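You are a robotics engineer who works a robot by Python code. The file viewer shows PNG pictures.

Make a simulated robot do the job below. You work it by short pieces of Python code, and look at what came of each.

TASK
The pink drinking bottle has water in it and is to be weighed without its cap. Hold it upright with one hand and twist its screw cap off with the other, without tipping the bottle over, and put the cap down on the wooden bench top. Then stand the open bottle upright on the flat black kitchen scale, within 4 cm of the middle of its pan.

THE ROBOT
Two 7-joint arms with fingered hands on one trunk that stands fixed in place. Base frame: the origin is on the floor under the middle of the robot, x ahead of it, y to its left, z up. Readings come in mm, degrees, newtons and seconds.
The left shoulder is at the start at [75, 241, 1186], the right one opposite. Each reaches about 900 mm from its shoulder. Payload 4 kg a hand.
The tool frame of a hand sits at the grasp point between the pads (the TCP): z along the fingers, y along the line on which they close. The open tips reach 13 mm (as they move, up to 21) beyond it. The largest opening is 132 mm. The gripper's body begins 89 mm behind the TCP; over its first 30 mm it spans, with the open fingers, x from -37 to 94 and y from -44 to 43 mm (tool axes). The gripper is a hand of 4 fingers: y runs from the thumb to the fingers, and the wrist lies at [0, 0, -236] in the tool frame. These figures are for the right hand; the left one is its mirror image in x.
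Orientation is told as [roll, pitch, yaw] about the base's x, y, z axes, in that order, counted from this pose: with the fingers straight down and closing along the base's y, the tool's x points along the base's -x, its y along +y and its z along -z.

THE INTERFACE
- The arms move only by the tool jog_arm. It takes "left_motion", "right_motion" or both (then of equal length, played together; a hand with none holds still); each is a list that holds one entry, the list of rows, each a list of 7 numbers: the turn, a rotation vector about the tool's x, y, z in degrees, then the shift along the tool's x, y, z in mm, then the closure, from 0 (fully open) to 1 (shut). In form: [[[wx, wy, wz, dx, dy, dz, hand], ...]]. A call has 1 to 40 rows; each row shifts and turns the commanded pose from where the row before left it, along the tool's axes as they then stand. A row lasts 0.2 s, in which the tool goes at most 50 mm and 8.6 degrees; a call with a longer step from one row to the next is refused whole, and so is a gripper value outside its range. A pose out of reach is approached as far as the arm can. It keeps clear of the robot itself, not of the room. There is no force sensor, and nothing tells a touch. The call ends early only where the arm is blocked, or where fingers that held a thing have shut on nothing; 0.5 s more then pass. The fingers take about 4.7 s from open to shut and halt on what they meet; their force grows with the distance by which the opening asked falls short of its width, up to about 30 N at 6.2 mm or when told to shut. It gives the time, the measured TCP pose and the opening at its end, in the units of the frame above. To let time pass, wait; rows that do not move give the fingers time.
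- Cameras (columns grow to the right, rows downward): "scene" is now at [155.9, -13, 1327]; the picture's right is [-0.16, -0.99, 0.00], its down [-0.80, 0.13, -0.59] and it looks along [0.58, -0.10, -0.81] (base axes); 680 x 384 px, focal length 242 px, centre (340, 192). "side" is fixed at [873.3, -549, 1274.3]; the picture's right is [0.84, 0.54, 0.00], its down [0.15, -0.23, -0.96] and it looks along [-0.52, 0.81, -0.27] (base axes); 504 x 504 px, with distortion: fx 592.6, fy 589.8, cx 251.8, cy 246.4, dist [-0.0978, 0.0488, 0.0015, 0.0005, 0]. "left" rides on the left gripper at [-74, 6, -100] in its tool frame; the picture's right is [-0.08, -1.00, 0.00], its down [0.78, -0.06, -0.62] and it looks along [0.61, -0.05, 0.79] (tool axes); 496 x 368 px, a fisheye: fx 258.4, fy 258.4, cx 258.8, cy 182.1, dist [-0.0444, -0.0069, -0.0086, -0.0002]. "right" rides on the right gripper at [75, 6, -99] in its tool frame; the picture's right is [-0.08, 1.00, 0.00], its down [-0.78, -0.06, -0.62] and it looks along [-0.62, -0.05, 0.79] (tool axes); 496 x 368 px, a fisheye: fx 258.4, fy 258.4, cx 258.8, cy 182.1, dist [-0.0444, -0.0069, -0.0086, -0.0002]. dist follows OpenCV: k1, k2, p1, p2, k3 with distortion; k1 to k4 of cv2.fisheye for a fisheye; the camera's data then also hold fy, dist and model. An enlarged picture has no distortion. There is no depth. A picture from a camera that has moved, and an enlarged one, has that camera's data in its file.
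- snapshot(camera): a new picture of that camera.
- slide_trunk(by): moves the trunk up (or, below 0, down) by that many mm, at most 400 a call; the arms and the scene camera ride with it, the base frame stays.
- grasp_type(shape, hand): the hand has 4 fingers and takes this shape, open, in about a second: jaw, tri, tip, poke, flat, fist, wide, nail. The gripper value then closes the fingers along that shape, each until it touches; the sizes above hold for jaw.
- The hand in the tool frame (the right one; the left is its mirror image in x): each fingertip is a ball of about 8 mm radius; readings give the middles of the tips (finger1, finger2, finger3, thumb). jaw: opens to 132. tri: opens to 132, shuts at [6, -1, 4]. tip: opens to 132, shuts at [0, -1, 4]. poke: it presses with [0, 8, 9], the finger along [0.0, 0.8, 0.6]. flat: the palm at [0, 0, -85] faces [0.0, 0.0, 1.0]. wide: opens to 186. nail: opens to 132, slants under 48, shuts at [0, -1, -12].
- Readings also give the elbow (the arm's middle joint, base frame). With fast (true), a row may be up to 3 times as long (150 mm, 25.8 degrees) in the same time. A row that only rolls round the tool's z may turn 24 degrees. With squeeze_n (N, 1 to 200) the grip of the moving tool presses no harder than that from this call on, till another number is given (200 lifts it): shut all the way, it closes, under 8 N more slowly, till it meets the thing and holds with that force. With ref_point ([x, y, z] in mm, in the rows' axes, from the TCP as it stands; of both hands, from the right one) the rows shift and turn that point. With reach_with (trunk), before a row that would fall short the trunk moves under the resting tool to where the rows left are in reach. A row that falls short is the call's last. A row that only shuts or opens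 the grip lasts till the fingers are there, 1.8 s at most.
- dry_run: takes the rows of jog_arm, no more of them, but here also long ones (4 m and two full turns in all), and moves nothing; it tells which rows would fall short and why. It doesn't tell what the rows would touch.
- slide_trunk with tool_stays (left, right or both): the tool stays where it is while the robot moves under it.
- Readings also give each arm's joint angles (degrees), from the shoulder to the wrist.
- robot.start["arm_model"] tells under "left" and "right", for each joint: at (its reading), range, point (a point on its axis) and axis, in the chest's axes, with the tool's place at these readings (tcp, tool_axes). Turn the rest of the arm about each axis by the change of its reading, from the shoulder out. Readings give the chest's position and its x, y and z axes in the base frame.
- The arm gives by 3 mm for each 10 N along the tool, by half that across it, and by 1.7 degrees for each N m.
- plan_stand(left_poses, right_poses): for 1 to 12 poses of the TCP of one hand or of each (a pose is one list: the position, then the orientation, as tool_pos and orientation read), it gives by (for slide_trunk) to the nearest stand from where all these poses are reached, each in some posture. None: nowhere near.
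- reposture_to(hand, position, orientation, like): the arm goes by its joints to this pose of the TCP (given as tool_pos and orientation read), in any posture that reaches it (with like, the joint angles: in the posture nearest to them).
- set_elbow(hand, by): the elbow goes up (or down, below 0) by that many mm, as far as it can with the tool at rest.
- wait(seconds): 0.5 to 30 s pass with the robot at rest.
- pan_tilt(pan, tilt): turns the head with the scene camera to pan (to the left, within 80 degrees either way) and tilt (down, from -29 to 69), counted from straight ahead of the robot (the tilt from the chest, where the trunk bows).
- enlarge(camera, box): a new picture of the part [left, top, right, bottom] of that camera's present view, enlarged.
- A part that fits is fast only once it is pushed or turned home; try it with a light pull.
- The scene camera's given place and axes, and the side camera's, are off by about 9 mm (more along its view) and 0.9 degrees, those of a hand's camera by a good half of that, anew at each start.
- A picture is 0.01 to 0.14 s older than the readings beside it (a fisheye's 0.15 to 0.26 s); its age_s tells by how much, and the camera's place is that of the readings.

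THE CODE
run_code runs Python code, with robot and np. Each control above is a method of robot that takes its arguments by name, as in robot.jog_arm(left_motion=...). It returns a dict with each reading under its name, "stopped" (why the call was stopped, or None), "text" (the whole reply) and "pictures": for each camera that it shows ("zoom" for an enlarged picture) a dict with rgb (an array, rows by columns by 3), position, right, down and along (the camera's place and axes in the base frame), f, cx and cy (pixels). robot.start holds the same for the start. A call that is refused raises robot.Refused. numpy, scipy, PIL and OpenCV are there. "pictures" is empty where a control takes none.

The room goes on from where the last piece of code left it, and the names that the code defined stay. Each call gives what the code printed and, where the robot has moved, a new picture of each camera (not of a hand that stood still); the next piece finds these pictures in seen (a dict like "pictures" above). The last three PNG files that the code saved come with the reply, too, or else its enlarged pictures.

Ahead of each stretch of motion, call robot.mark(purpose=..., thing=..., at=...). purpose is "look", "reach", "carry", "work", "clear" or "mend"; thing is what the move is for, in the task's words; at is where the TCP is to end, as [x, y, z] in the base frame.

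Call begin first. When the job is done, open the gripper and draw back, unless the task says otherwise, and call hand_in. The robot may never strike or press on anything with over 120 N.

Request:
begin()

```text
The code runs in /workdir/runs/start0.
t: 0.0
left_tool_pos: [497.8, 282.3, 1172.8]
left_orientation: [0.0, 0.0, -0.1]
left_gripper_width: 132.1
left_shape: jaw
left_fingertips: [[-23.0, 73.2, 5.1], [0.0, 74.3, 4.7], [23.7, 74.2, 4.8], [0.7, -75.7, 4.0]]
left_joint angles: [168.4, -8.5, -14.9, 98.2, 13.3, -67.5, 72.8]
left_elbow: [203.3, 198.6, 1503.2]
right_tool_pos: [425.3, -174.2, 1194.8]
right_orientation: [-0.1, 0.0, 0.0]
right_gripper_width: 131.9
right_shape: jaw
right_fingertips: [[23.0, 74.5, 4.6], [0.2, 74.4, 4.4], [-23.5, 73.4, 4.9], [0.6, -74.9, 4.2]]
right_joint angles: [169.4, 26.6, 37.9, 109.1, 148.3, 76.2, 133.2]
right_elbow: [189.9, -376.2, 1482.0]
trunk travel left (down, up): [-200.0, 151.0]
chest position: [54.8, -0.2, 1188.2]
chest axes: [[0.9952, 0.0004, -0.0983], [-0.0004, 1.0, 0.0], [0.0983, 0.0, 0.9952]]
head pan, tilt: [-9.3, 53.8]
at 0 s; pictures: scene, right, left, side
```

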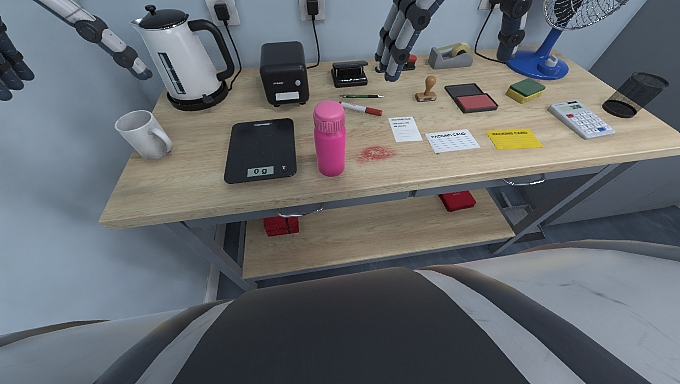

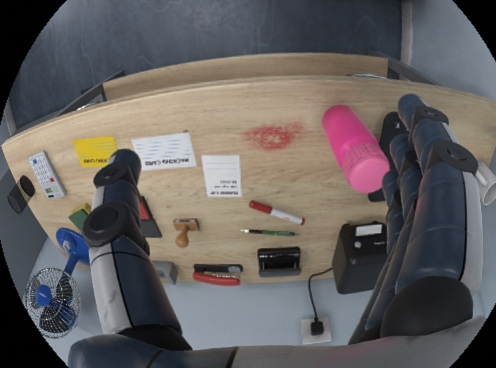

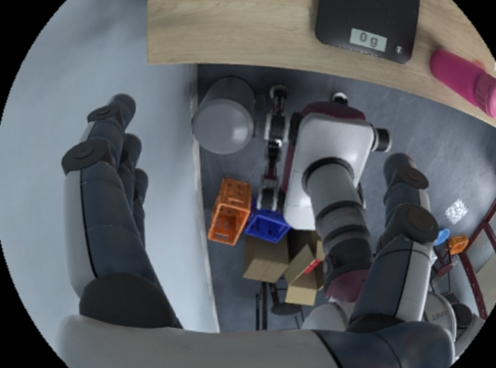

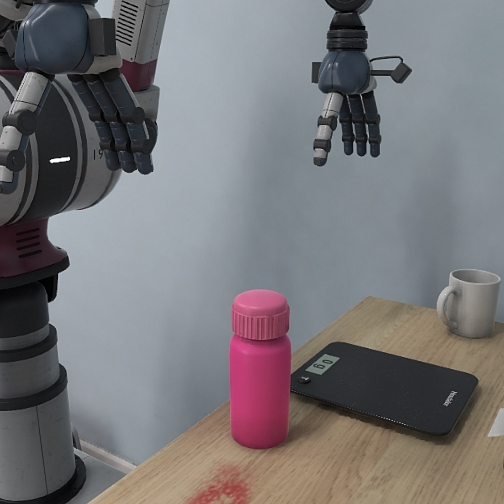

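```python
import json, pickle
S=robot.start
print(S.keys())
print(S['arm_model'])
for k,p in S['pictures'].items():
    print(k,{a:b for a,b in p.items() if a!='rgb'})
from PIL import Image
z1=robot.enlarge(camera='scene',box=[210,85,390,195])['pictures']['zoom']
z2=robot.enlarge(camera='side',box=[170,275,350,455])['pictures']['zoom']
z3=robot.enlarge(camera='side',box=[280,280,490,460])['pictures']['zoom']
for i,z in enumerate([z1,z2,z3]):
    print(z['rgb'].shape,{a:b for a,b in z.items() if a!='rgb'})
    Image.fromarray(z['rgb']).save(f'z{i}.png')
```

```text
dict_keys(['stopped', 'text', 't', 'left_tool_pos', 'left_orientation', 'left_gripper_width', 'left_shape', 'left_fingertips', 'left_joint angles', 'left_elbow', 'right_tool_pos', 'right_orientation', 'right_gripper_width', 'right_shape', 'right_fingertips', 'right_joint angles', 'right_elbow', 'trunk travel left (down, up)', 'chest position', 'chest axes', 'head pan, tilt', 'pictures', 'arm_model'])
{'left': {'at': [168.4, -8.49, -14.95, 98.18, 13.31, -67.54, 72.81], 'range': [[-66.0, 170.0], [-23.0, 147.0], [-147.0, 147.0], [2.0, 144.0], [-164.0, 164.0], [-115.0, 115.0], [-172.0, 172.0]], 'point': [[20.0, 170.2, 0.0], [20.0, 241.2, 0.0], [40.5, 226.0, 99.8], [117.3, 198.3, 327.7], [220.3, 222.7, 326.5], [417.6, 281.6, 263.3], [423.1, 281.6, 208.6]], 'axis': [[0.0, -1.0, 0.0], [-0.9796, 0.0, 0.2012], [-0.199, 0.1476, -0.9688], [-0.224, 0.9556, 0.1916], [-0.916, -0.2735, 0.2933], [0.2946, -0.9552, 0.0291], [-0.0984, 0.0, 0.9951]], 'slides': [False, False, False, False, False, False, False], 'tcp': [440.9, 281.6, 28.1], 'tool_axes': [[-0.9951, -0.0005, -0.0984], [-0.0005, 1.0, 0.0], [0.0984, 0.0, -0.9951]]}, 'right': {'at': [169.39, 26.55, 37.92, 109.06, 148.34, 76.18, 133.24], 'range': [[-66.0, 170.0], [-23.0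, 147.0], [-147.0, 147.0], [2.0, 144.0], [-164.0, 164.0], [-115.0, 115.0], [-172.0, 172.0]], 'point': [[20.0, -170.2, 0.0], [20.0, -241.2, 0.0], [37.0, -287.2, 90.5], [101.7, -377.9, 305.6], [188.3, -317.8, 314.9], [344.9, -174.4, 278.5], [350.2, -174.4, 223.8]], 'axis': [[0.0, -1.0, 0.0], [0.9829, 0.0, -0.1841], [0.1647, -0.447, 0.8792], [-0.5392, 0.7056, 0.4597], [0.7269, 0.6656, -0.1691], [-0.6822, 0.7282, -0.0664], [0.097, 0.0002, -0.9953]], 'slides': [False, False, False, False, False, False, False], 'tcp': [367.8, -174.4, 43.3], 'tool_axes': [[-0.9953, -0.0005, -0.097], [-0.0005, 1.0, 0.0001], [0.097, 0.0002, -0.9953]]}}
scene {'position': array([ 155.9,  -13. , 1327. ]), 'right': array([-0.1614, -0.9869,  0.    ]), 'down': array([-0.7967,  0.1302, -0.5902]), 'along': array([ 0.5825, -0.0952, -0.8072]), 'f': 241.5, 'cx': 340.0, 'cy': 192.0, 'age_s': 0.05}
right {'position': array([ 350.4, -168.8, 1294.5]), 'right': array([0.0759, 0.9971, 0.001 ]), 'down': array([ 0.7862, -0.0605,  0.615 ]), 'along': array([ 0.6133, -0.046 , -0.7885]), 'f': 258.4, 'cx': 258.8, 'cy': 182.1, 'fy': 258.4, 'dist': array([-0.0444, -0.0069, -0.0086, -0.0002]), 'model': 'fisheye', 'age_s': 0.229}
left {'position': array([ 570.1,  289.5, 1271.6]), 'right': array([ 0.0793, -0.9968, -0.0014]), 'down': array([-0.785 , -0.0633,  0.6162]), 'along': array([-0.6144, -0.0478, -0.7876]), 'f': 258.4, 'cx': 258.8, 'cy': 182.1, 'fy': 258.4, 'dist': array([-0.0444, -0.0069, -0.0086, -0.0002]), 'model': 'fisheye', 'age_s': 0.182}
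side {'position': array([ 873.3, -549. , 1274.3]), 'right': array([0.8387, 0.5446, 0.    ]), 'down': array([ 0.1477, -0.2274, -0.9625]), 'along': array([-0.5242,  0.8072, -0.2712]), 'f': 592.6, 'cx': 251.8, 'cy': 246.4, 'fy': 589.8, 'dist': array([-0.0978,  0.0488,  0.0015,  0.0005,  0.    ]), 'model': 'radial', 'age_s': 0.04}
(384, 680, 3) {'position': array([ 155.9,  -13. , 1327. ]), 'right': array([-0.1614, -0.9869,  0.    ]), 'down': array([-0.7967,  0.1302, -0.5902]), 'along': array([ 0.5825, -0.0952, -0.8072]), 'f': 842.9, 'cx': 479.6, 'cy': 373.5, 'age_s': 0.05}
(504, 504, 3) {'position': array([ 873.3, -549. , 1274.3]), 'right': array([0.8387, 0.5446, 0.    ]), 'down': array([ 0.1477, -0.2274, -0.9625]), 'along': array([-0.5242,  0.8072, -0.2712]), 'f': 1628.0, 'cx': 229.2, 'cy': -79.1, 'age_s': 0.04}
(504, 504, 3) {'position': array([ 873.3, -549. , 1274.3]), 'right': array([0.8387, 0.5446, 0.    ]), 'down': array([ 0.1477, -0.2274, -0.9625]), 'along': array([-0.5242,  0.8072, -0.2712]), 'f': 1384.8, 'cx': -66.1, 'cy': -44.1, 'age_s': 0.04}
at 0 s; pictures: z0.png, z1.png, z2.png
```

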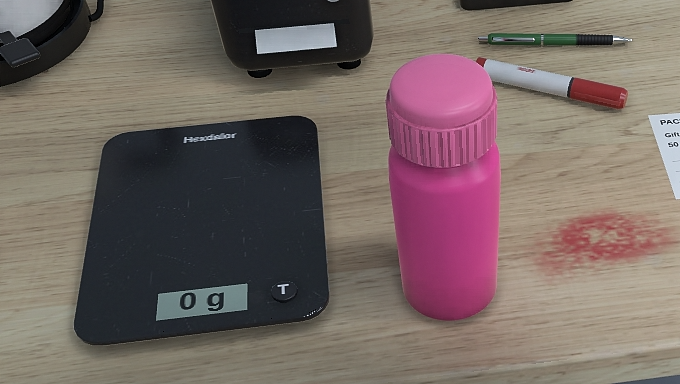

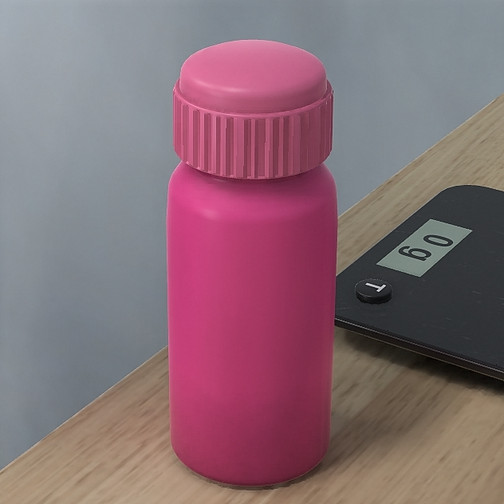

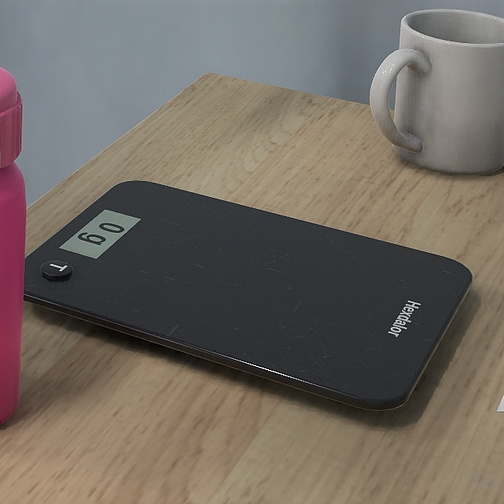

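```python
import cv2
from scipy.spatial.transform import Rotation as Rot
from scipy.optimize import least_squares
np.set_printoptions(precision=2,suppress=True,linewidth=150)
def ray(p,u,v):
    K=np.array([[p['f'],0,p['cx']],[0,p.get('fy',p['f']),p['cy']],[0,0,1.]])
    pt=np.array([[[u,v]]],float)
    m=p.get('model')
    if m=='fisheye': x,y=cv2.fisheye.undistortPoints(pt,K,np.array(p['dist']))[0,0]
    elif m=='radial': x,y=cv2.undistortPoints(pt,K,np.array(p['dist']))[0,0]
    else: x,y=(u-p['cx'])/p['f'],(v-p['cy'])/p['f']
    d=x*np.array(p['right'])+y*np.array(p['down'])+np.array(p['along'])
    return np.array(p['position'],float),d/np.linalg.norm(d)
def proj(p,P):
    P=np.atleast_2d(P).astype(float)-p['position']
    c=np.stack([P@p['right'],P@p['down'],P@p['along']],1)
    K=np.array([[p['f'],0,p['cx']],[0,p.get('fy',p['f']),p['cy']],[0,0,1.]])
    m=p.get('model')
    if m=='fisheye': return cv2.fisheye.projectPoints(c[None],np.zeros(3),np.zeros(3),K,np.array(p['dist']))[0][0]
    d=np.array(p['dist']) if m=='radial' else np.zeros(5)
    return cv2.projectPoints(c,np.zeros(3),np.zeros(3),K,d)[0][:,0]
def tri(*obs):
    A=np.zeros((3,3));b=np.zeros(3);rs=[]
    for p,u,v in obs:
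        o,d=ray(p,u,v);M=np.eye(3)-np.outer(d,d);A+=M;b+=M@o;rs.append((o,M))
    X=np.linalg.solve(A,b)
    return X,[round(float(np.linalg.norm(M@(X-o))),1) for o,M in rs]
def onz(p,u,v,z):
    o,d=ray(p,u,v);return o+d*(z-o[2])/d[2]
print('T',tri((z1,284,289),(z2,373,288)))
print('T',tri((z1,284,289),(z3,57,269)))
print('disp far left',tri((z1,158,293),(z3,140,218)))
print('disp far r',tri((z1,247,284),(z3,97,258)))
print('disp near left',tri((z1,156,320),(z3,105,210)))
print('disp near r',tri((z1,247.5,310),(z3,60,248)))
print('logo',tri((z1,210,137),(z3,404,319)))
print('captop',tri((z1,441,82),(z2,253,60)))
z4=robot.enlarge(camera='right',box=[290,85,420,205])['pictures']['zoom']
z5=robot.enlarge(camera='left',box=[300,0,496,130])['pictures']['zoom']
z6=robot.enlarge(camera='scene',box=[90,30,470,250])['pictures']['zoom']
for i,z in enumerate([z4,z5,z6]):
    print(z['rgb'].shape,{a:b for a,b in z.items() if a!='rgb'})
    Image.fromarray(z['rgb']).save(f'z{i}.png')
```

```text
T (array([556.1 ,  57.75, 902.82]), [3.2, 3.2])
T (array([556.53,  57.83, 902.38]), [3.2, 3.2])
disp far left (array([567.66, 141.84, 901.  ]), [2.8, 2.8])
disp far r (array([567.75,  83.34, 900.4 ]), [3.7, 3.7])
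disp near left (array([544.58, 142.12, 899.92]), [2.8, 2.8])
disp near r (array([544.47,  83.18, 900.01]), [3.8, 3.8])
logo (array([729.63, 111.19, 900.77]), [2.8, 2.8])
captop (array([ 558.94,  -54.32, 1050.55]), [4.5, 4.5])
(496, 496, 3) {'position': array([ 350.4, -168.8, 1294.5]), 'right': array([0.08, 1.  , 0.  ]), 'down': array([ 0.79, -0.06,  0.61]), 'along': array([ 0.61, -0.05, -0.79]), 'f': 733.6, 'cx': -89.5, 'cy': 385.3, 'age_s': 0.229}
(496, 496, 3) {'position': array([ 570.1,  289.5, 1271.6]), 'right': array([ 0.08, -1.  , -0.  ]), 'down': array([-0.79, -0.06,  0.62]), 'along': array([-0.61, -0.05, -0.79]), 'f': 250.4, 'cx': -41.1, 'cy': 536.7, 'age_s': 0.182}
(384, 680, 3) {'position': array([ 155.9,  -13. , 1327. ]), 'right': array([-0.16, -0.99,  0.  ]), 'down': array([-0.8 ,  0.13, -0.59]), 'along': array([ 0.58, -0.1 , -0.81]), 'f': 421.5, 'cx': 444.7, 'cy': 282.8, 'age_s': 0.05}
at 0 s; pictures: z0.png, z1.png, z2.png
```

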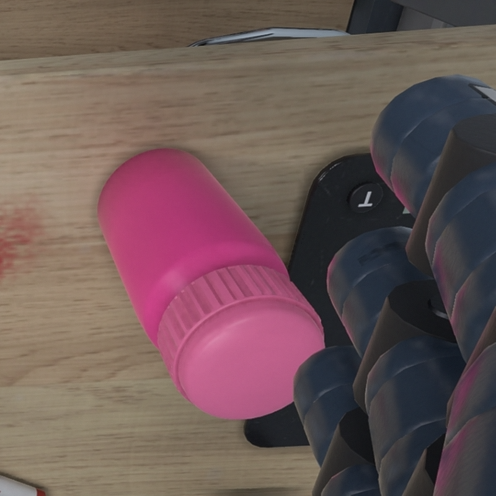

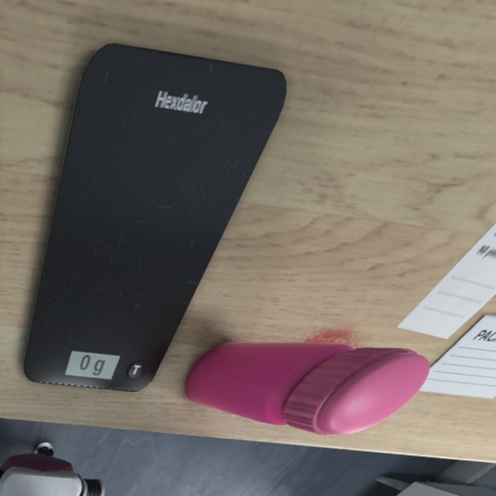

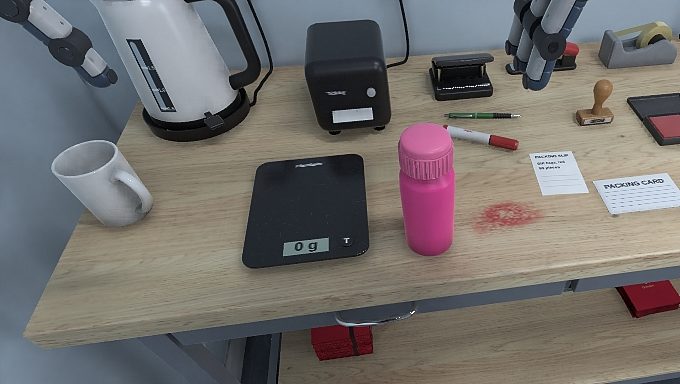

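```python
z7=robot.enlarge(camera='scene',box=[330,80,490,170])['pictures']['zoom']
z8=robot.enlarge(camera='right',box=[180,110,320,250])['pictures']['zoom']
z9=robot.enlarge(camera='left',box=[305,0,425,70])['pictures']['zoom']
def save(z,name,s=2):
    im=Image.fromarray(z['rgb']);im.resize((im.width*s,im.height*s),Image.LANCZOS).save(name)
for i,z in enumerate([z7,z8,z9]):
    save(z,f'z{i}.png')
```

```text
at 0 s; pictures: z0.png, z1.png, z2.png
```

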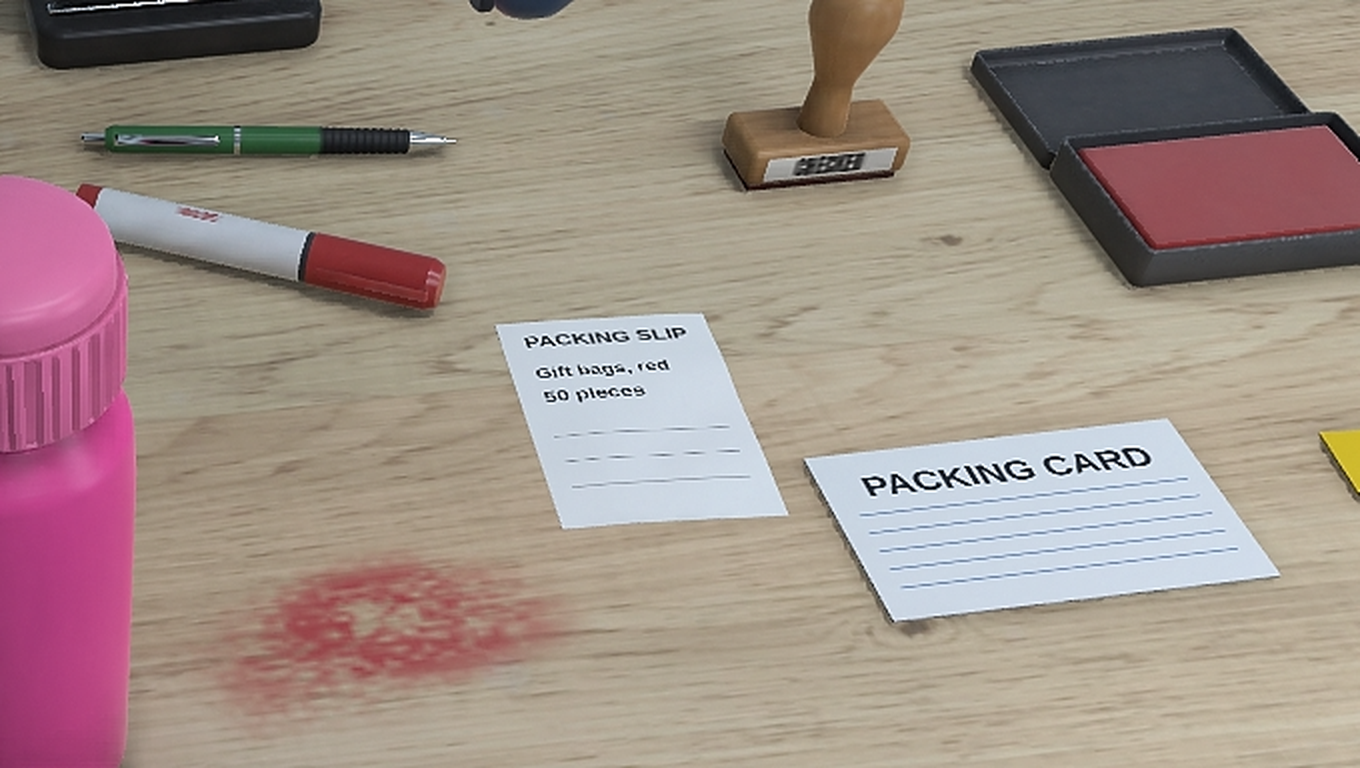

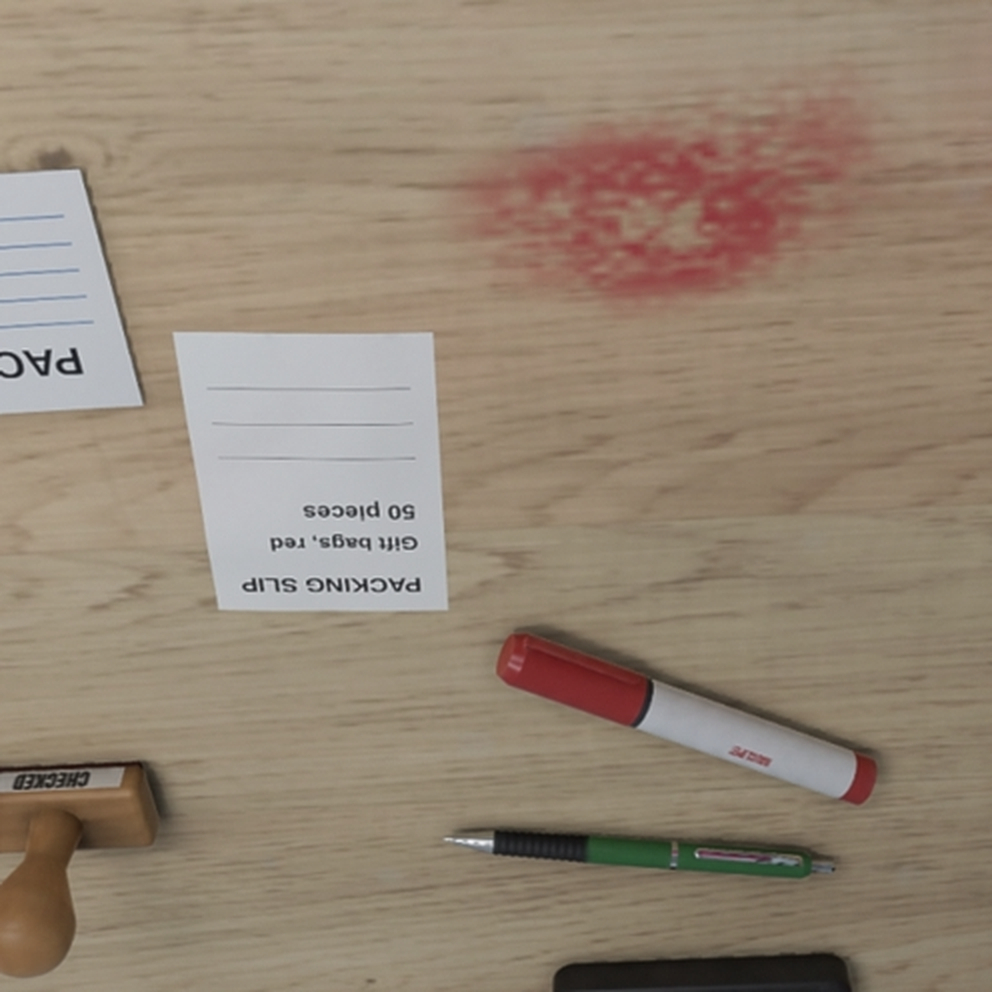

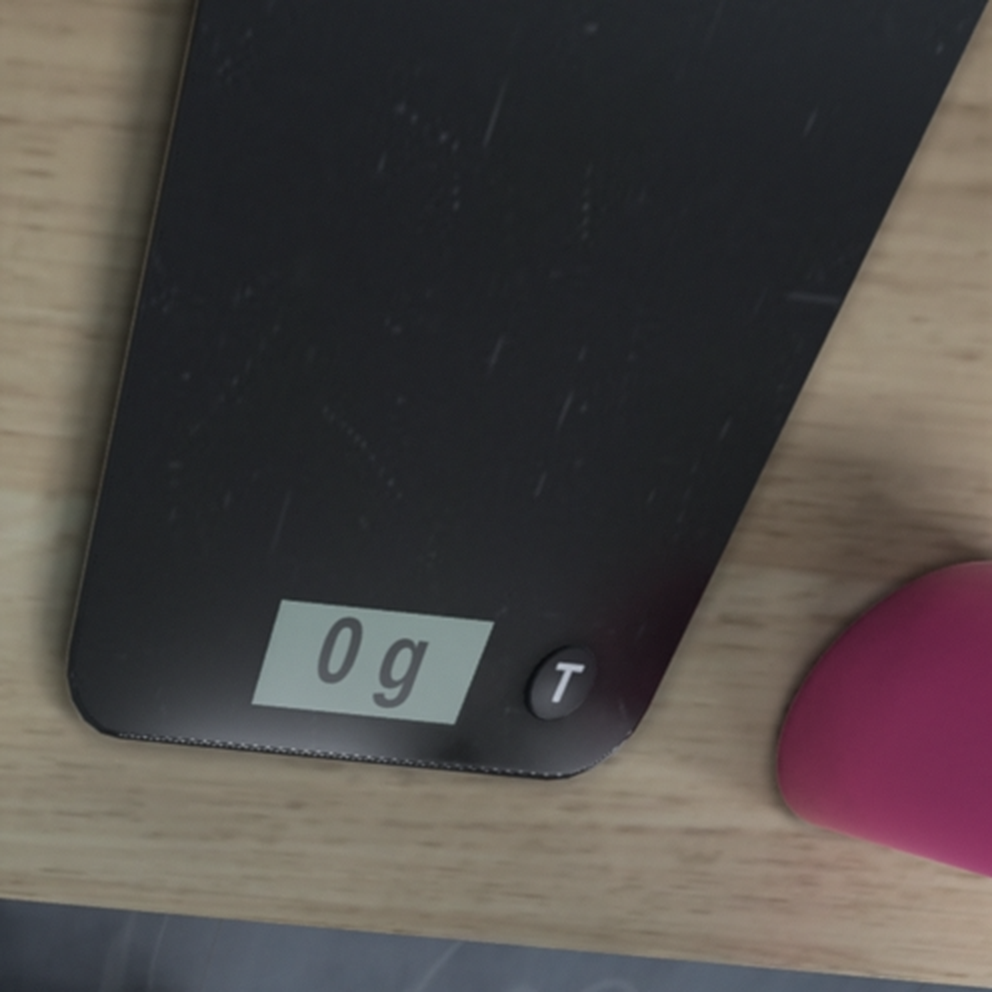

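```python
P0=S['pictures']
h=lambda u,v:(u/2-0.25,v/2-0.25)
obs={ # name: list of (cam, pic, u, v)
'T':[('scene',z1,284,289),('side',z2,373,288),('right',z4,367,199),('left',z9,*h(566,680))],
'dfl':[('scene',z1,158,293),('side',z3,140,218),('left',z9,*h(282,600))],
'dfr':[('scene',z1,247,284),('side',z3,97,258),('left',z9,*h(494,622))],
'dnl':[('scene',z1,156,320),('side',z3,105,210),('left',z9,*h(251,704))],
'dnr':[('scene',z1,247.5,310),('side',z3,60,248),('left',z9,*h(456,724))],
'logo':[('scene',z1,210,137),('side',z3,404,319),('left',z5,181,103)],
'sfl':[('scene',z7,*h(495,325)),('right',z8,*h(448,610))],
'sfr':[('scene',z7,*h(702,313)),('right',z8,*h(219,609))],
'snl':[('scene',z7,*h(562,528)),('right',z8,*h(433,333)),('left',z5,398,326)],
'snr':[('scene',z7,*h(788,515)),('right',z8,*h(173,332)),('left',z5,448,339)],
'cfl':[('scene',z7,*h(804,458)),('right',z8,*h(143,405)),('left',z5,477,315)],
'cnl':[('scene',z7,*h(894,621)),('right',z8,*h(80,169))],
'pentip':[('scene',z7,*h(457,141)),('right',z8,*h(444,840))],
}
cams=['scene','side','left','right']
sig={'scene':(6,0.6),'side':(6,0.6),'left':(3.2,0.33),'right':(3.2,0.33)}
def corr(p,d):
    R=Rot.from_rotvec(np.radians(d[3:])).as_matrix()
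    q=dict(p);q['position']=np.array(p['position'])+d[:3]
    for k in('right','down','along'):q[k]=R@np.array(p[k])
    return q
names=list(obs)
X0=np.array([tri(*[(p,u,v) for c,p,u,v in obs[n]])[0] for n in names])
def res(x):
    D={c:x[6*i:6*i+6] for i,c in enumerate(cams)}
    X=x[24:].reshape(-1,3);r=[]
    for c in cams:r+=list(D[c][:3]/sig[c][0])+list(D[c][3:]/sig[c][1])
    for n,P in zip(names,X):
        for c,p,u,v in obs[n]:
            r+=list((proj(corr(p,D[c]),P)[0]-[u,v])/0.8)
    g=dict(zip(names,X))
    for grp in(['dfl','dfr','dnl','dnr','logo'],['sfl','sfr','snl','snr','cfl','cnl']):
        z=np.array([g[n][2] for n in grp]);r+=list((z-z.mean())/0.5)
    return np.array(r)
sol=least_squares(res,np.r_[np.zeros(24),X0.ravel()])
D={c:sol.x[6*i:6*i+6] for i,c in enumerate(cams)}
print(sol.cost,D)
for n,a,b in zip(names,X0,sol.x[24:].reshape(-1,3)):print(n,a,b)
za=robot.enlarge(camera='side',box=[280,0,450,175])['pictures']['zoom']
zb=robot.enlarge(camera='side',box=[0,0,200,200])['pictures']['zoom']
save(za,'z0.png');save(zb,'z1.png');save(z2,'z2.png')
```

```text
43.37307795766514 {'scene': array([-6.45, 11.79,  3.66,  0.26, -0.01, -0.04]), 'side': array([-3.32, -1.23, -0.71,  0.22, -0.06, -0.14]), 'left': array([-6.14,  1.33,  1.31, -0.04,  0.08, -0.32]), 'right': array([ 8.91, -4.33, -2.15, -0.2 , -0.2 , -0.03])}
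T [552.82  67.36 900.03] [551.93  69.9  900.65]
dfl [569.43 147.81 896.66] [563.76 155.17 898.91]
dfr [569.36  88.03 896.33] [563.57  95.57 898.62]
dnl [545.83 147.93 895.68] [540.03 155.35 898.34]
dnr [545.67  87.68 896.06] [539.86  95.31 898.44]
logo [732.63 117.29 896.85] [727.11 124.1  898.6 ]
sfl [ 671.98 -227.09  921.76] [ 718.64 -237.86  881.  ]
sfr [ 665.69 -292.63  922.87] [ 712.75 -310.97  881.06]
snl [ 618.58 -233.96  876.83] [ 615.49 -230.3   881.06]
snr [ 612.59 -308.2   876.78] [ 609.4  -303.55  881.24]
cfl [ 638.13 -323.17  873.7 ] [ 632.   -316.82  881.06]
cnl [ 526.52 -298.93  921.94] [ 557.25 -317.08  881.25]
pentip [ 761.9  -238.49  928.8 ] [ 823.12 -251.85  885.12]
at 0 s; pictures: z0.png, z1.png, z2.png
```

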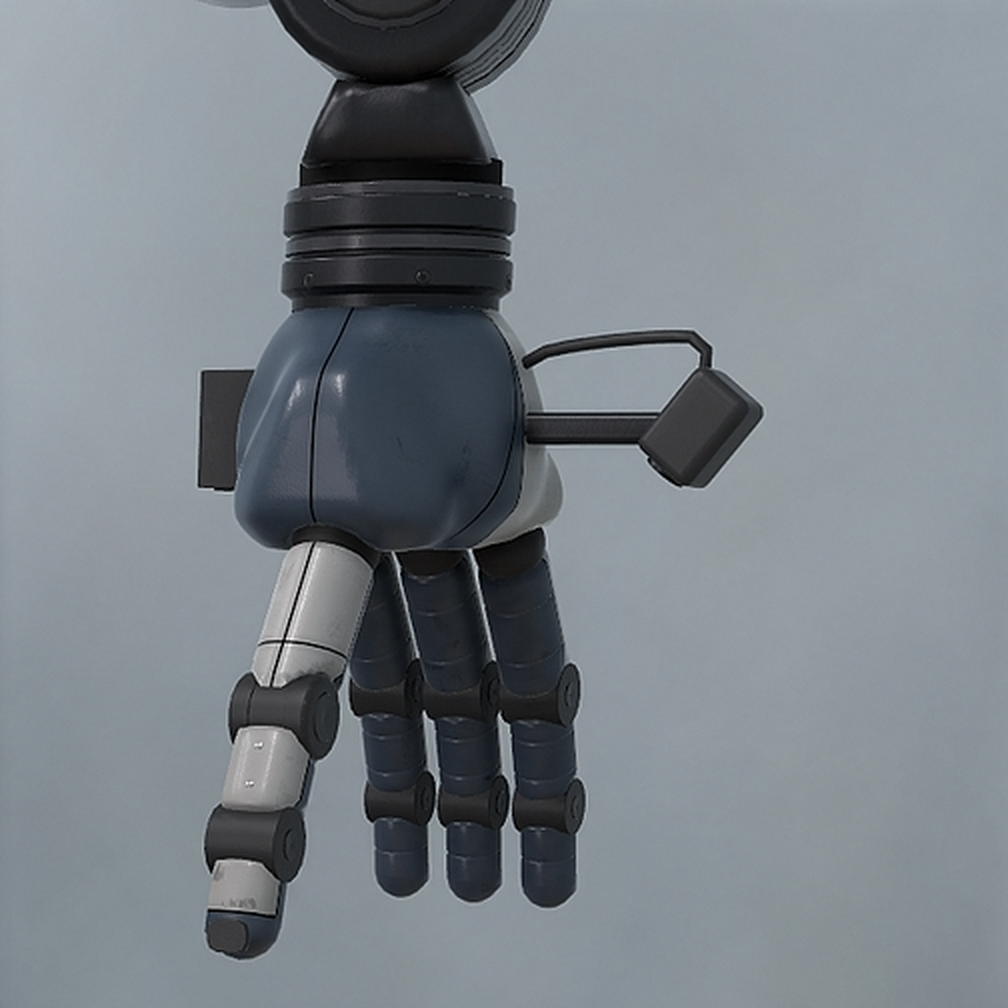

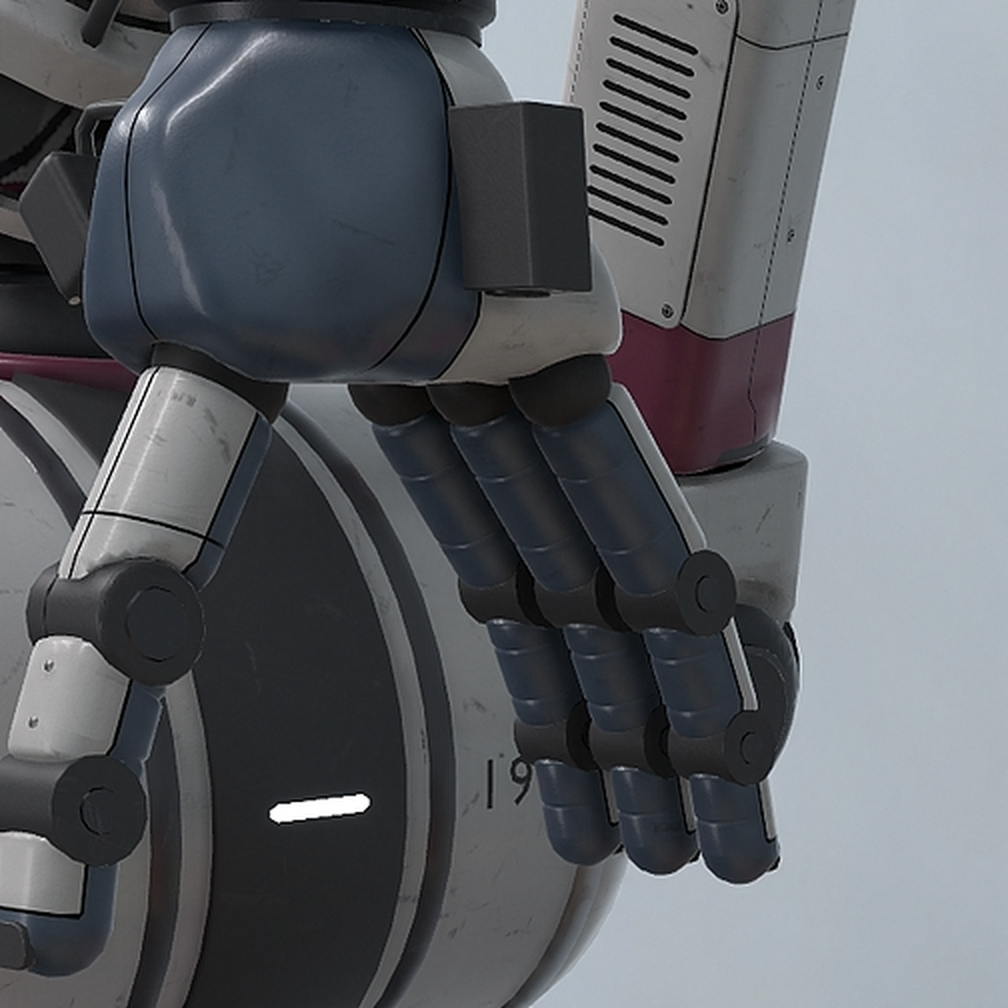

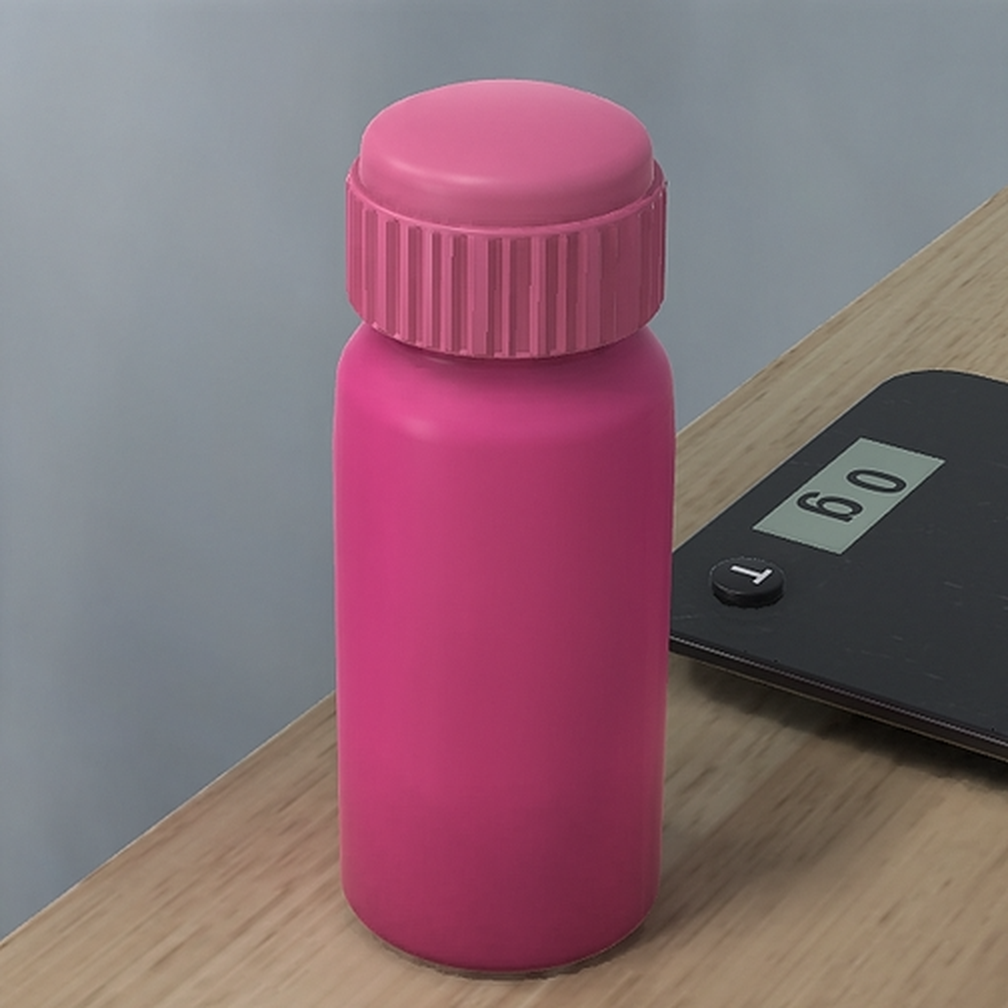

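```python
R0=np.diag([-1.,1,-1])
def Rof(o): return Rot.from_euler('xyz',o,degrees=True).as_matrix()@R0
def oriof(R): return Rot.from_matrix(R@R0).as_euler('xyz',degrees=True)
def tips(r,hn): return np.array(r[hn+'_tool_pos'])+np.array(r[hn+'_fingertips'])@Rof(r[hn+'_orientation']).T
tl,tr=tips(S,'left'),tips(S,'right')
print(proj(corr(za,D['side']),tl)*2, proj(corr(zb,D['side']),tr)*2)
zc=robot.enlarge(camera='scene',box=[360,20,540,100])['pictures']['zoom']
zd=robot.enlarge(camera='scene',box=[0,20,180,110])['pictures']['zoom']
print(proj(corr(zc,D['scene']),tr)*2, proj(corr(zd,D['scene']),tl)*2)
def draw(z,name,cam,pts=None,lines=None,s=2,DD=None):
    im=np.array(Image.fromarray(z['rgb']).resize((z['rgb'].shape[1]*s,z['rgb'].shape[0]*s),Image.LANCZOS))
    q=corr(z,(DD or D)[cam]) if cam else z
    if pts is not None:
        for u,v in proj(q,pts): cv2.circle(im,(int(round((u+.5)*s-.5)),int(round((v+.5)*s-.5))),3,(0,255,0),-1)
    for L in (lines or []):
        cv2.polylines(im,[np.round((proj(q,L)+.5)*s-.5).astype(np.int32)],False,(0,255,0),1,cv2.LINE_AA)
    Image.fromarray(im).save(name)
draw(zc,'z0.png','scene',tr);draw(zd,'z1.png','scene',tl)
```

```text
[[550.24 875.86]
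 [477.11 869.1 ]
 [401.99 864.45]
 [244.16 919.81]] [[583.04 826.97]
 [657.99 833.86]
 [736.3  845.12]
 [ 47.63 925.81]]
[[ 233.09  491.48]
 [ 192.07  414.84]
 [ 158.07  346.47]
 [1084.89  335.28]] [[ 187.43  462.44]
 [  93.93  532.41]
 [   0.62  613.78]
 [1054.52  450.95]]
at 0 s; pictures: z0.png, z1.png
```

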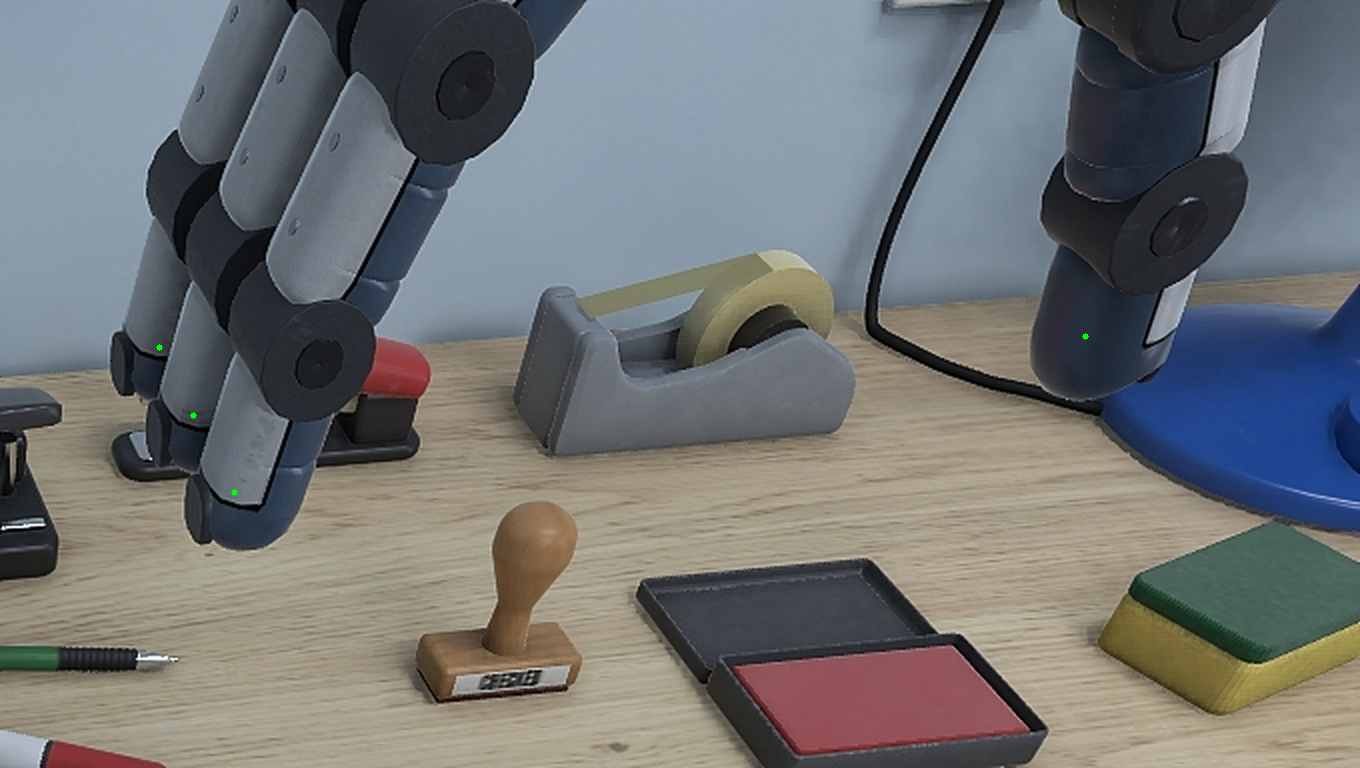

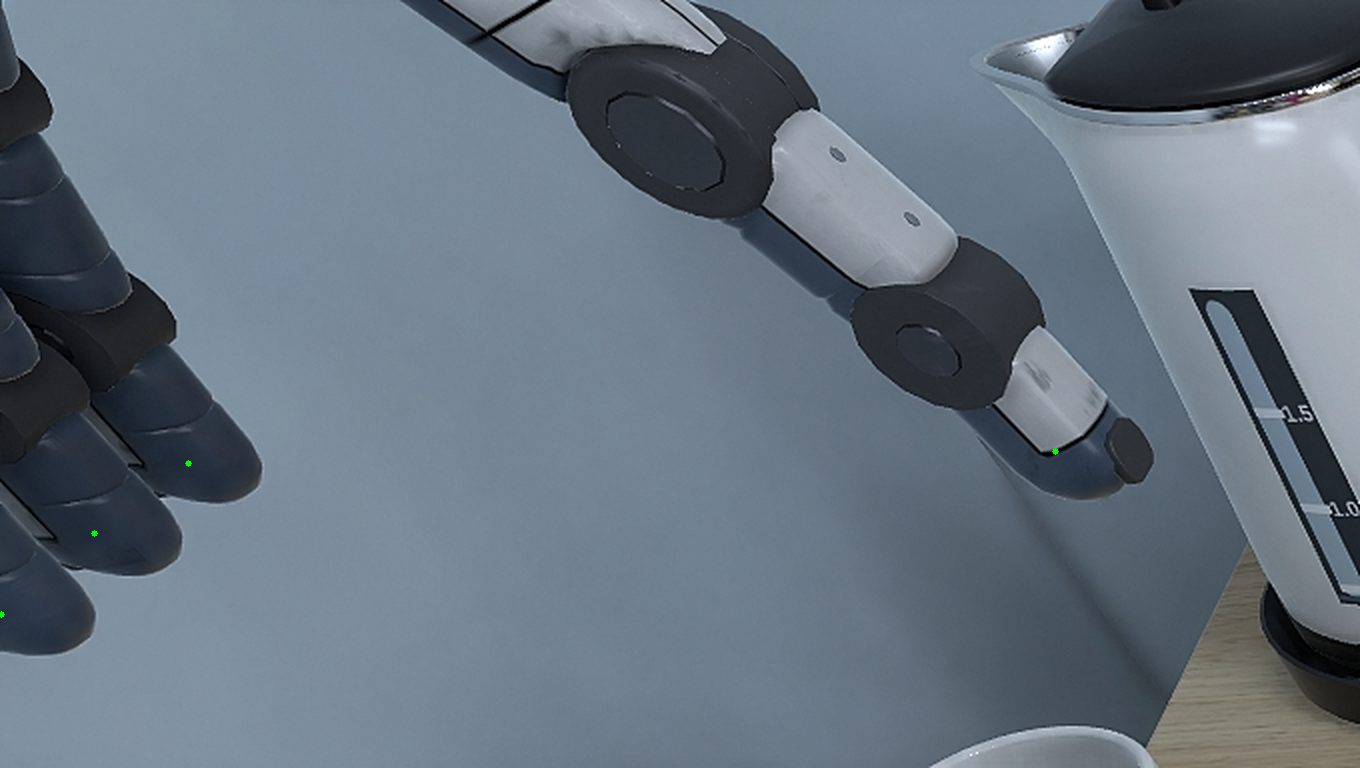

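```python
known=[('side',za,tl[0],550,882,2),('side',za,tl[1],474,877,2),('side',za,tl[2],401,871,2),('side',za,tl[3],246,926,2),
('side',zb,tr[0],582,831,2),('side',zb,tr[1],657,839,2),('side',zb,tr[2],735,846,2),
('scene',zc,tr[0],245,498,4),('scene',zc,tr[3],1092,343,4),('scene',zd,tl[0],203,455,4),('scene',zd,tl[1],115,525,4),('scene',zd,tl[3],1070,445,4)]
sig={'scene':(7,0.7),'side':(7,0.7),'left':(4,0.4),'right':(4,0.4)}
def res2(x):
    r=list(res(x));D={c:x[6*i:6*i+6] for i,c in enumerate(cams)}
    for c,p,P,u,v,s in known:r+=list((proj(corr(p,D[c]),P)[0]-h(u,v))/s)
    return np.array(r)
sol=least_squares(res2,sol.x,loss='soft_l1',f_scale=2)
D={c:sol.x[6*i:6*i+6] for i,c in enumerate(cams)}
print(sol.cost,D)
print(res2(sol.x))
for n,a,b in zip(names,X0,sol.x[24:].reshape(-1,3)):print(n,b)
# bottle silhouette: tangent rays to vertical cylinder
def tang(o,d,c):
    n=np.array([-d[1],d[0]]);n/=np.linalg.norm(n);return abs(n@(c-o[:2]))
body=[('side',z2,*h(333,450)),('side',z2,*h(676,450)),('side',z2,*h(341,850)),('side',z2,*h(661,850)),
('scene',z1,391,200),('scene',z1,400,270),('scene',z1,500,190),('scene',z1,497,270),
('right',z4,103,232),('right',z4,135,310),('right',z4,215,175),('right',z4,270,245),('left',z5,240,341),('left',z5,230,413)]
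cap=[('side',z2,*h(346,240)),('side',z2,*h(666,240)),('scene',z1,387,115),('scene',z1,497,115),('right',z4,165,365),('right',z4,305,297)]
for L in(body,cap):
    f=lambda x:[tang(*ray(corr(p,D[c]),u,v),x[:2])-x[2] for c,p,u,v in L]
    s=least_squares(f,[555,-45,35]);print(s.x,np.array(f(s.x)))
```

```text
32.18008602696585 {'scene': array([-7.09, 14.01,  4.12,  0.1 , -0.05,  0.05]), 'side': array([-2.19, -1.39, -1.62,  0.36,  0.01, -0.1 ]), 'left': array([-7.46,  2.59,  2.5 ,  0.05,  0.02, -0.16]), 'right': array([ 9.62, -3.35, -0.61, -0.27, -0.12,  0.15])}
[-1.01  2.    0.59  0.14 -0.06  0.07 -0.31 -0.2  -0.23  0.52  0.02 -0.14 -1.86  0.65  0.63  0.13  0.05 -0.39  2.41 -0.84 -0.15 -0.67 -0.31  0.37
  0.17  0.18  0.96 -0.03 -0.15 -0.06  0.17  0.78  0.02  0.52  1.02  0.53  0.16  0.52 -0.45 -0.95 -0.92  0.52 -0.28 -0.19 -0.15  0.5   0.18 -0.51
  0.46 -0.11 -0.42 -0.93 -1.54  0.11 -0.31 -0.58  0.39  0.56 -0.17 -0.39 -0.09 -0.46  0.54 -0.18  0.49 -0.03  0.17  0.06  0.15  0.08  0.58 -0.76
  0.15  0.87 -1.28  0.67  0.46 -0.95 -0.09  0.38 -1.82 -0.22 -0.51  2.13  0.24 -1.18  6.87 -0.25 -0.68  0.36 -0.59  0.15 -0.24 -0.25 -0.21 -0.25
  0.72  0.09 -0.39 -0.23 -0.19 -0.16 -0.02 -0.3   0.06  0.19  0.24 -0.1   0.04  0.64 -0.39  0.13 -0.05 -0.67 -0.12  0.14 -0.13  0.08 -0.42  0.11
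  0.62  0.14 -0.33  0.12 -0.02  0.21  0.27 -0.4   0.2   0.14  0.45]
T [551.65  71.45 901.03]
dfl [563.27 156.85 899.33]
dfr [563.22  97.17 899.02]
dnl [539.5  156.98 898.78]
dnr [539.44  96.85 898.86]
logo [727.02 125.99 898.88]
sfl [ 719.38 -236.33  881.83]
sfr [ 713.8 -309.6  881.9]
snl [ 616.03 -228.91  881.76]
snr [ 610.09 -302.25  881.94]
cfl [ 633.25 -315.94  882.01]
cnl [ 558.19 -316.16  882.03]
pentip [ 822.5  -249.68  887.14]
[554.01 -42.2   34.05] [ 0.11  0.66 -0.91 -0.54  0.41 -0.26  0.51 -0.29 -0.61  0.71  0.12 -0.78 -0.17  1.04]
[554.6  -42.62  31.64] [-0.11 -0.14  0.   -0.11  0.22  0.13]
at 0 s; pictures: none, as the robot has not moved
```

```python
B=np.array([554.3,-42.4])
def oncyl(p,u,v,r,far=False):
    o,d=ray(p,u,v);a=d[:2]@d[:2];b=2*d[:2]@(o[:2]-B);c=(o[:2]-B)@(o[:2]-B)-r*r
    t=(-b+(1 if far else -1)*np.sqrt(b*b-4*a*c))/2/a;return o+t*d
q=corr(z2,D['side'])
print('rib top',oncyl(q,*h(505,232),31.6),'rib bottom',oncyl(q,*h(505,358),31.6),'shoulder',oncyl(q,*h(505,440),34),'bottom',oncyl(q,*h(503,972),31),'top far',oncyl(q,*h(505,79),26,True),'top near',oncyl(q,*h(505,178),26))
q1=corr(z1,D['scene'])
print('rib top',oncyl(q1,443,131,31.6),'rib bottom',oncyl(q1,443,168,31.6),'bottom',oncyl(q1,448,320,31))
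q3=corr(z3,D['side'])
for u,v in[(100,160),(76,315),(317,140),(328,290),(130,131),(295,116),(100,345),(305,320)]:print('scale',onz(q1,u,v,899))
for u,v in[(140,180),(455,258),(470,280),(410,395),(360,400),(40,303),(110,187)]:print('scale side',onz(q3,u,v,899))
q6=corr(z6,D['scene'])
for n,u,v in[('front edge',25,335),('front edge',400,287),('front edge',670,258),('mug',125,222),('mug',150,210),('kettle',195,140),('toaster',335,133),('toaster',380,130),('stain',508,215),('stain l',472,228),('stain r',545,213),('marker',518,148)]:print(n,onz(q6,u,v,882))
print('mug rim',tri((q6,85,158),(q3,458,27)))
def circ(c,r,z): a=np.linspace(0,2*np.pi,60);return np.c_[c[0]+r*np.cos(a),c[1]+r*np.sin(a),z+0*a]
L=[circ(B,34,886),circ(B,34,1000),circ(B,31.6,1018),circ(B,31.6,1045),circ(B,26,1055)]
draw(z2,'z0.png','side',lines=L);draw(z4,'z1.png','right',lines=L);draw(z1,'z2.png','scene',lines=L)
```

```text
rib top [ 570.97  -69.24 1040.74] rib bottom [ 571.12  -69.15 1015.21] shoulder [572.49 -71.12 999.45] bottom [571.26 -68.35 881.74] top far [ 540.29  -20.5  1050.51] top near [ 567.94  -64.53 1049.33]
rib top [ 522.86  -39.19 1040.33] rib bottom [ 522.97  -38.26 1014.92] bottom [523.8  -36.87 880.19]
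scale [713.08 210.39 899.  ]
scale [552.88 210.12 899.  ]
scale [709.88  41.94 899.  ]
scale [547.96  42.17 899.  ]
scale [745.77 190.15 899.  ]
scale [743.53  58.25 899.  ]
scale [523.96 191.62 899.  ]
scale [523.61  58.79 899.  ]
scale side [539.41 207.46 899.  ]
scale side [733.56 209.39 899.  ]
scale side [746.56 187.51 899.  ]
scale side [748.24  56.33 899.  ]
scale side [729.62  39.24 899.  ]
scale side [560.5   35.82 899.  ]
scale side [527.96 187.38 899.  ]
front edge [478.41 464.16 882.  ]
front edge [476.18   8.   882.  ]
front edge [ 464.95 -364.15  882.  ]
mug [660.02 397.85 882.  ]
mug [680.55 367.53 882.  ]
kettle [851.82 332.55 882.  ]
toaster [832.46  89.2  882.  ]
toaster [828.38   9.22 882.  ]
stain [ 582.17 -164.58  882.  ]
stain l [ 564.78 -106.16  882.  ]
stain r [ 577.25 -220.43  882.  ]
marker [ 737.11 -221.79  882.  ]
mug rim (array([684.69, 399.05, 976.57]), [1.1, 1.1])
at 0 s; pictures: z0.png, z1.png, z2.png
```

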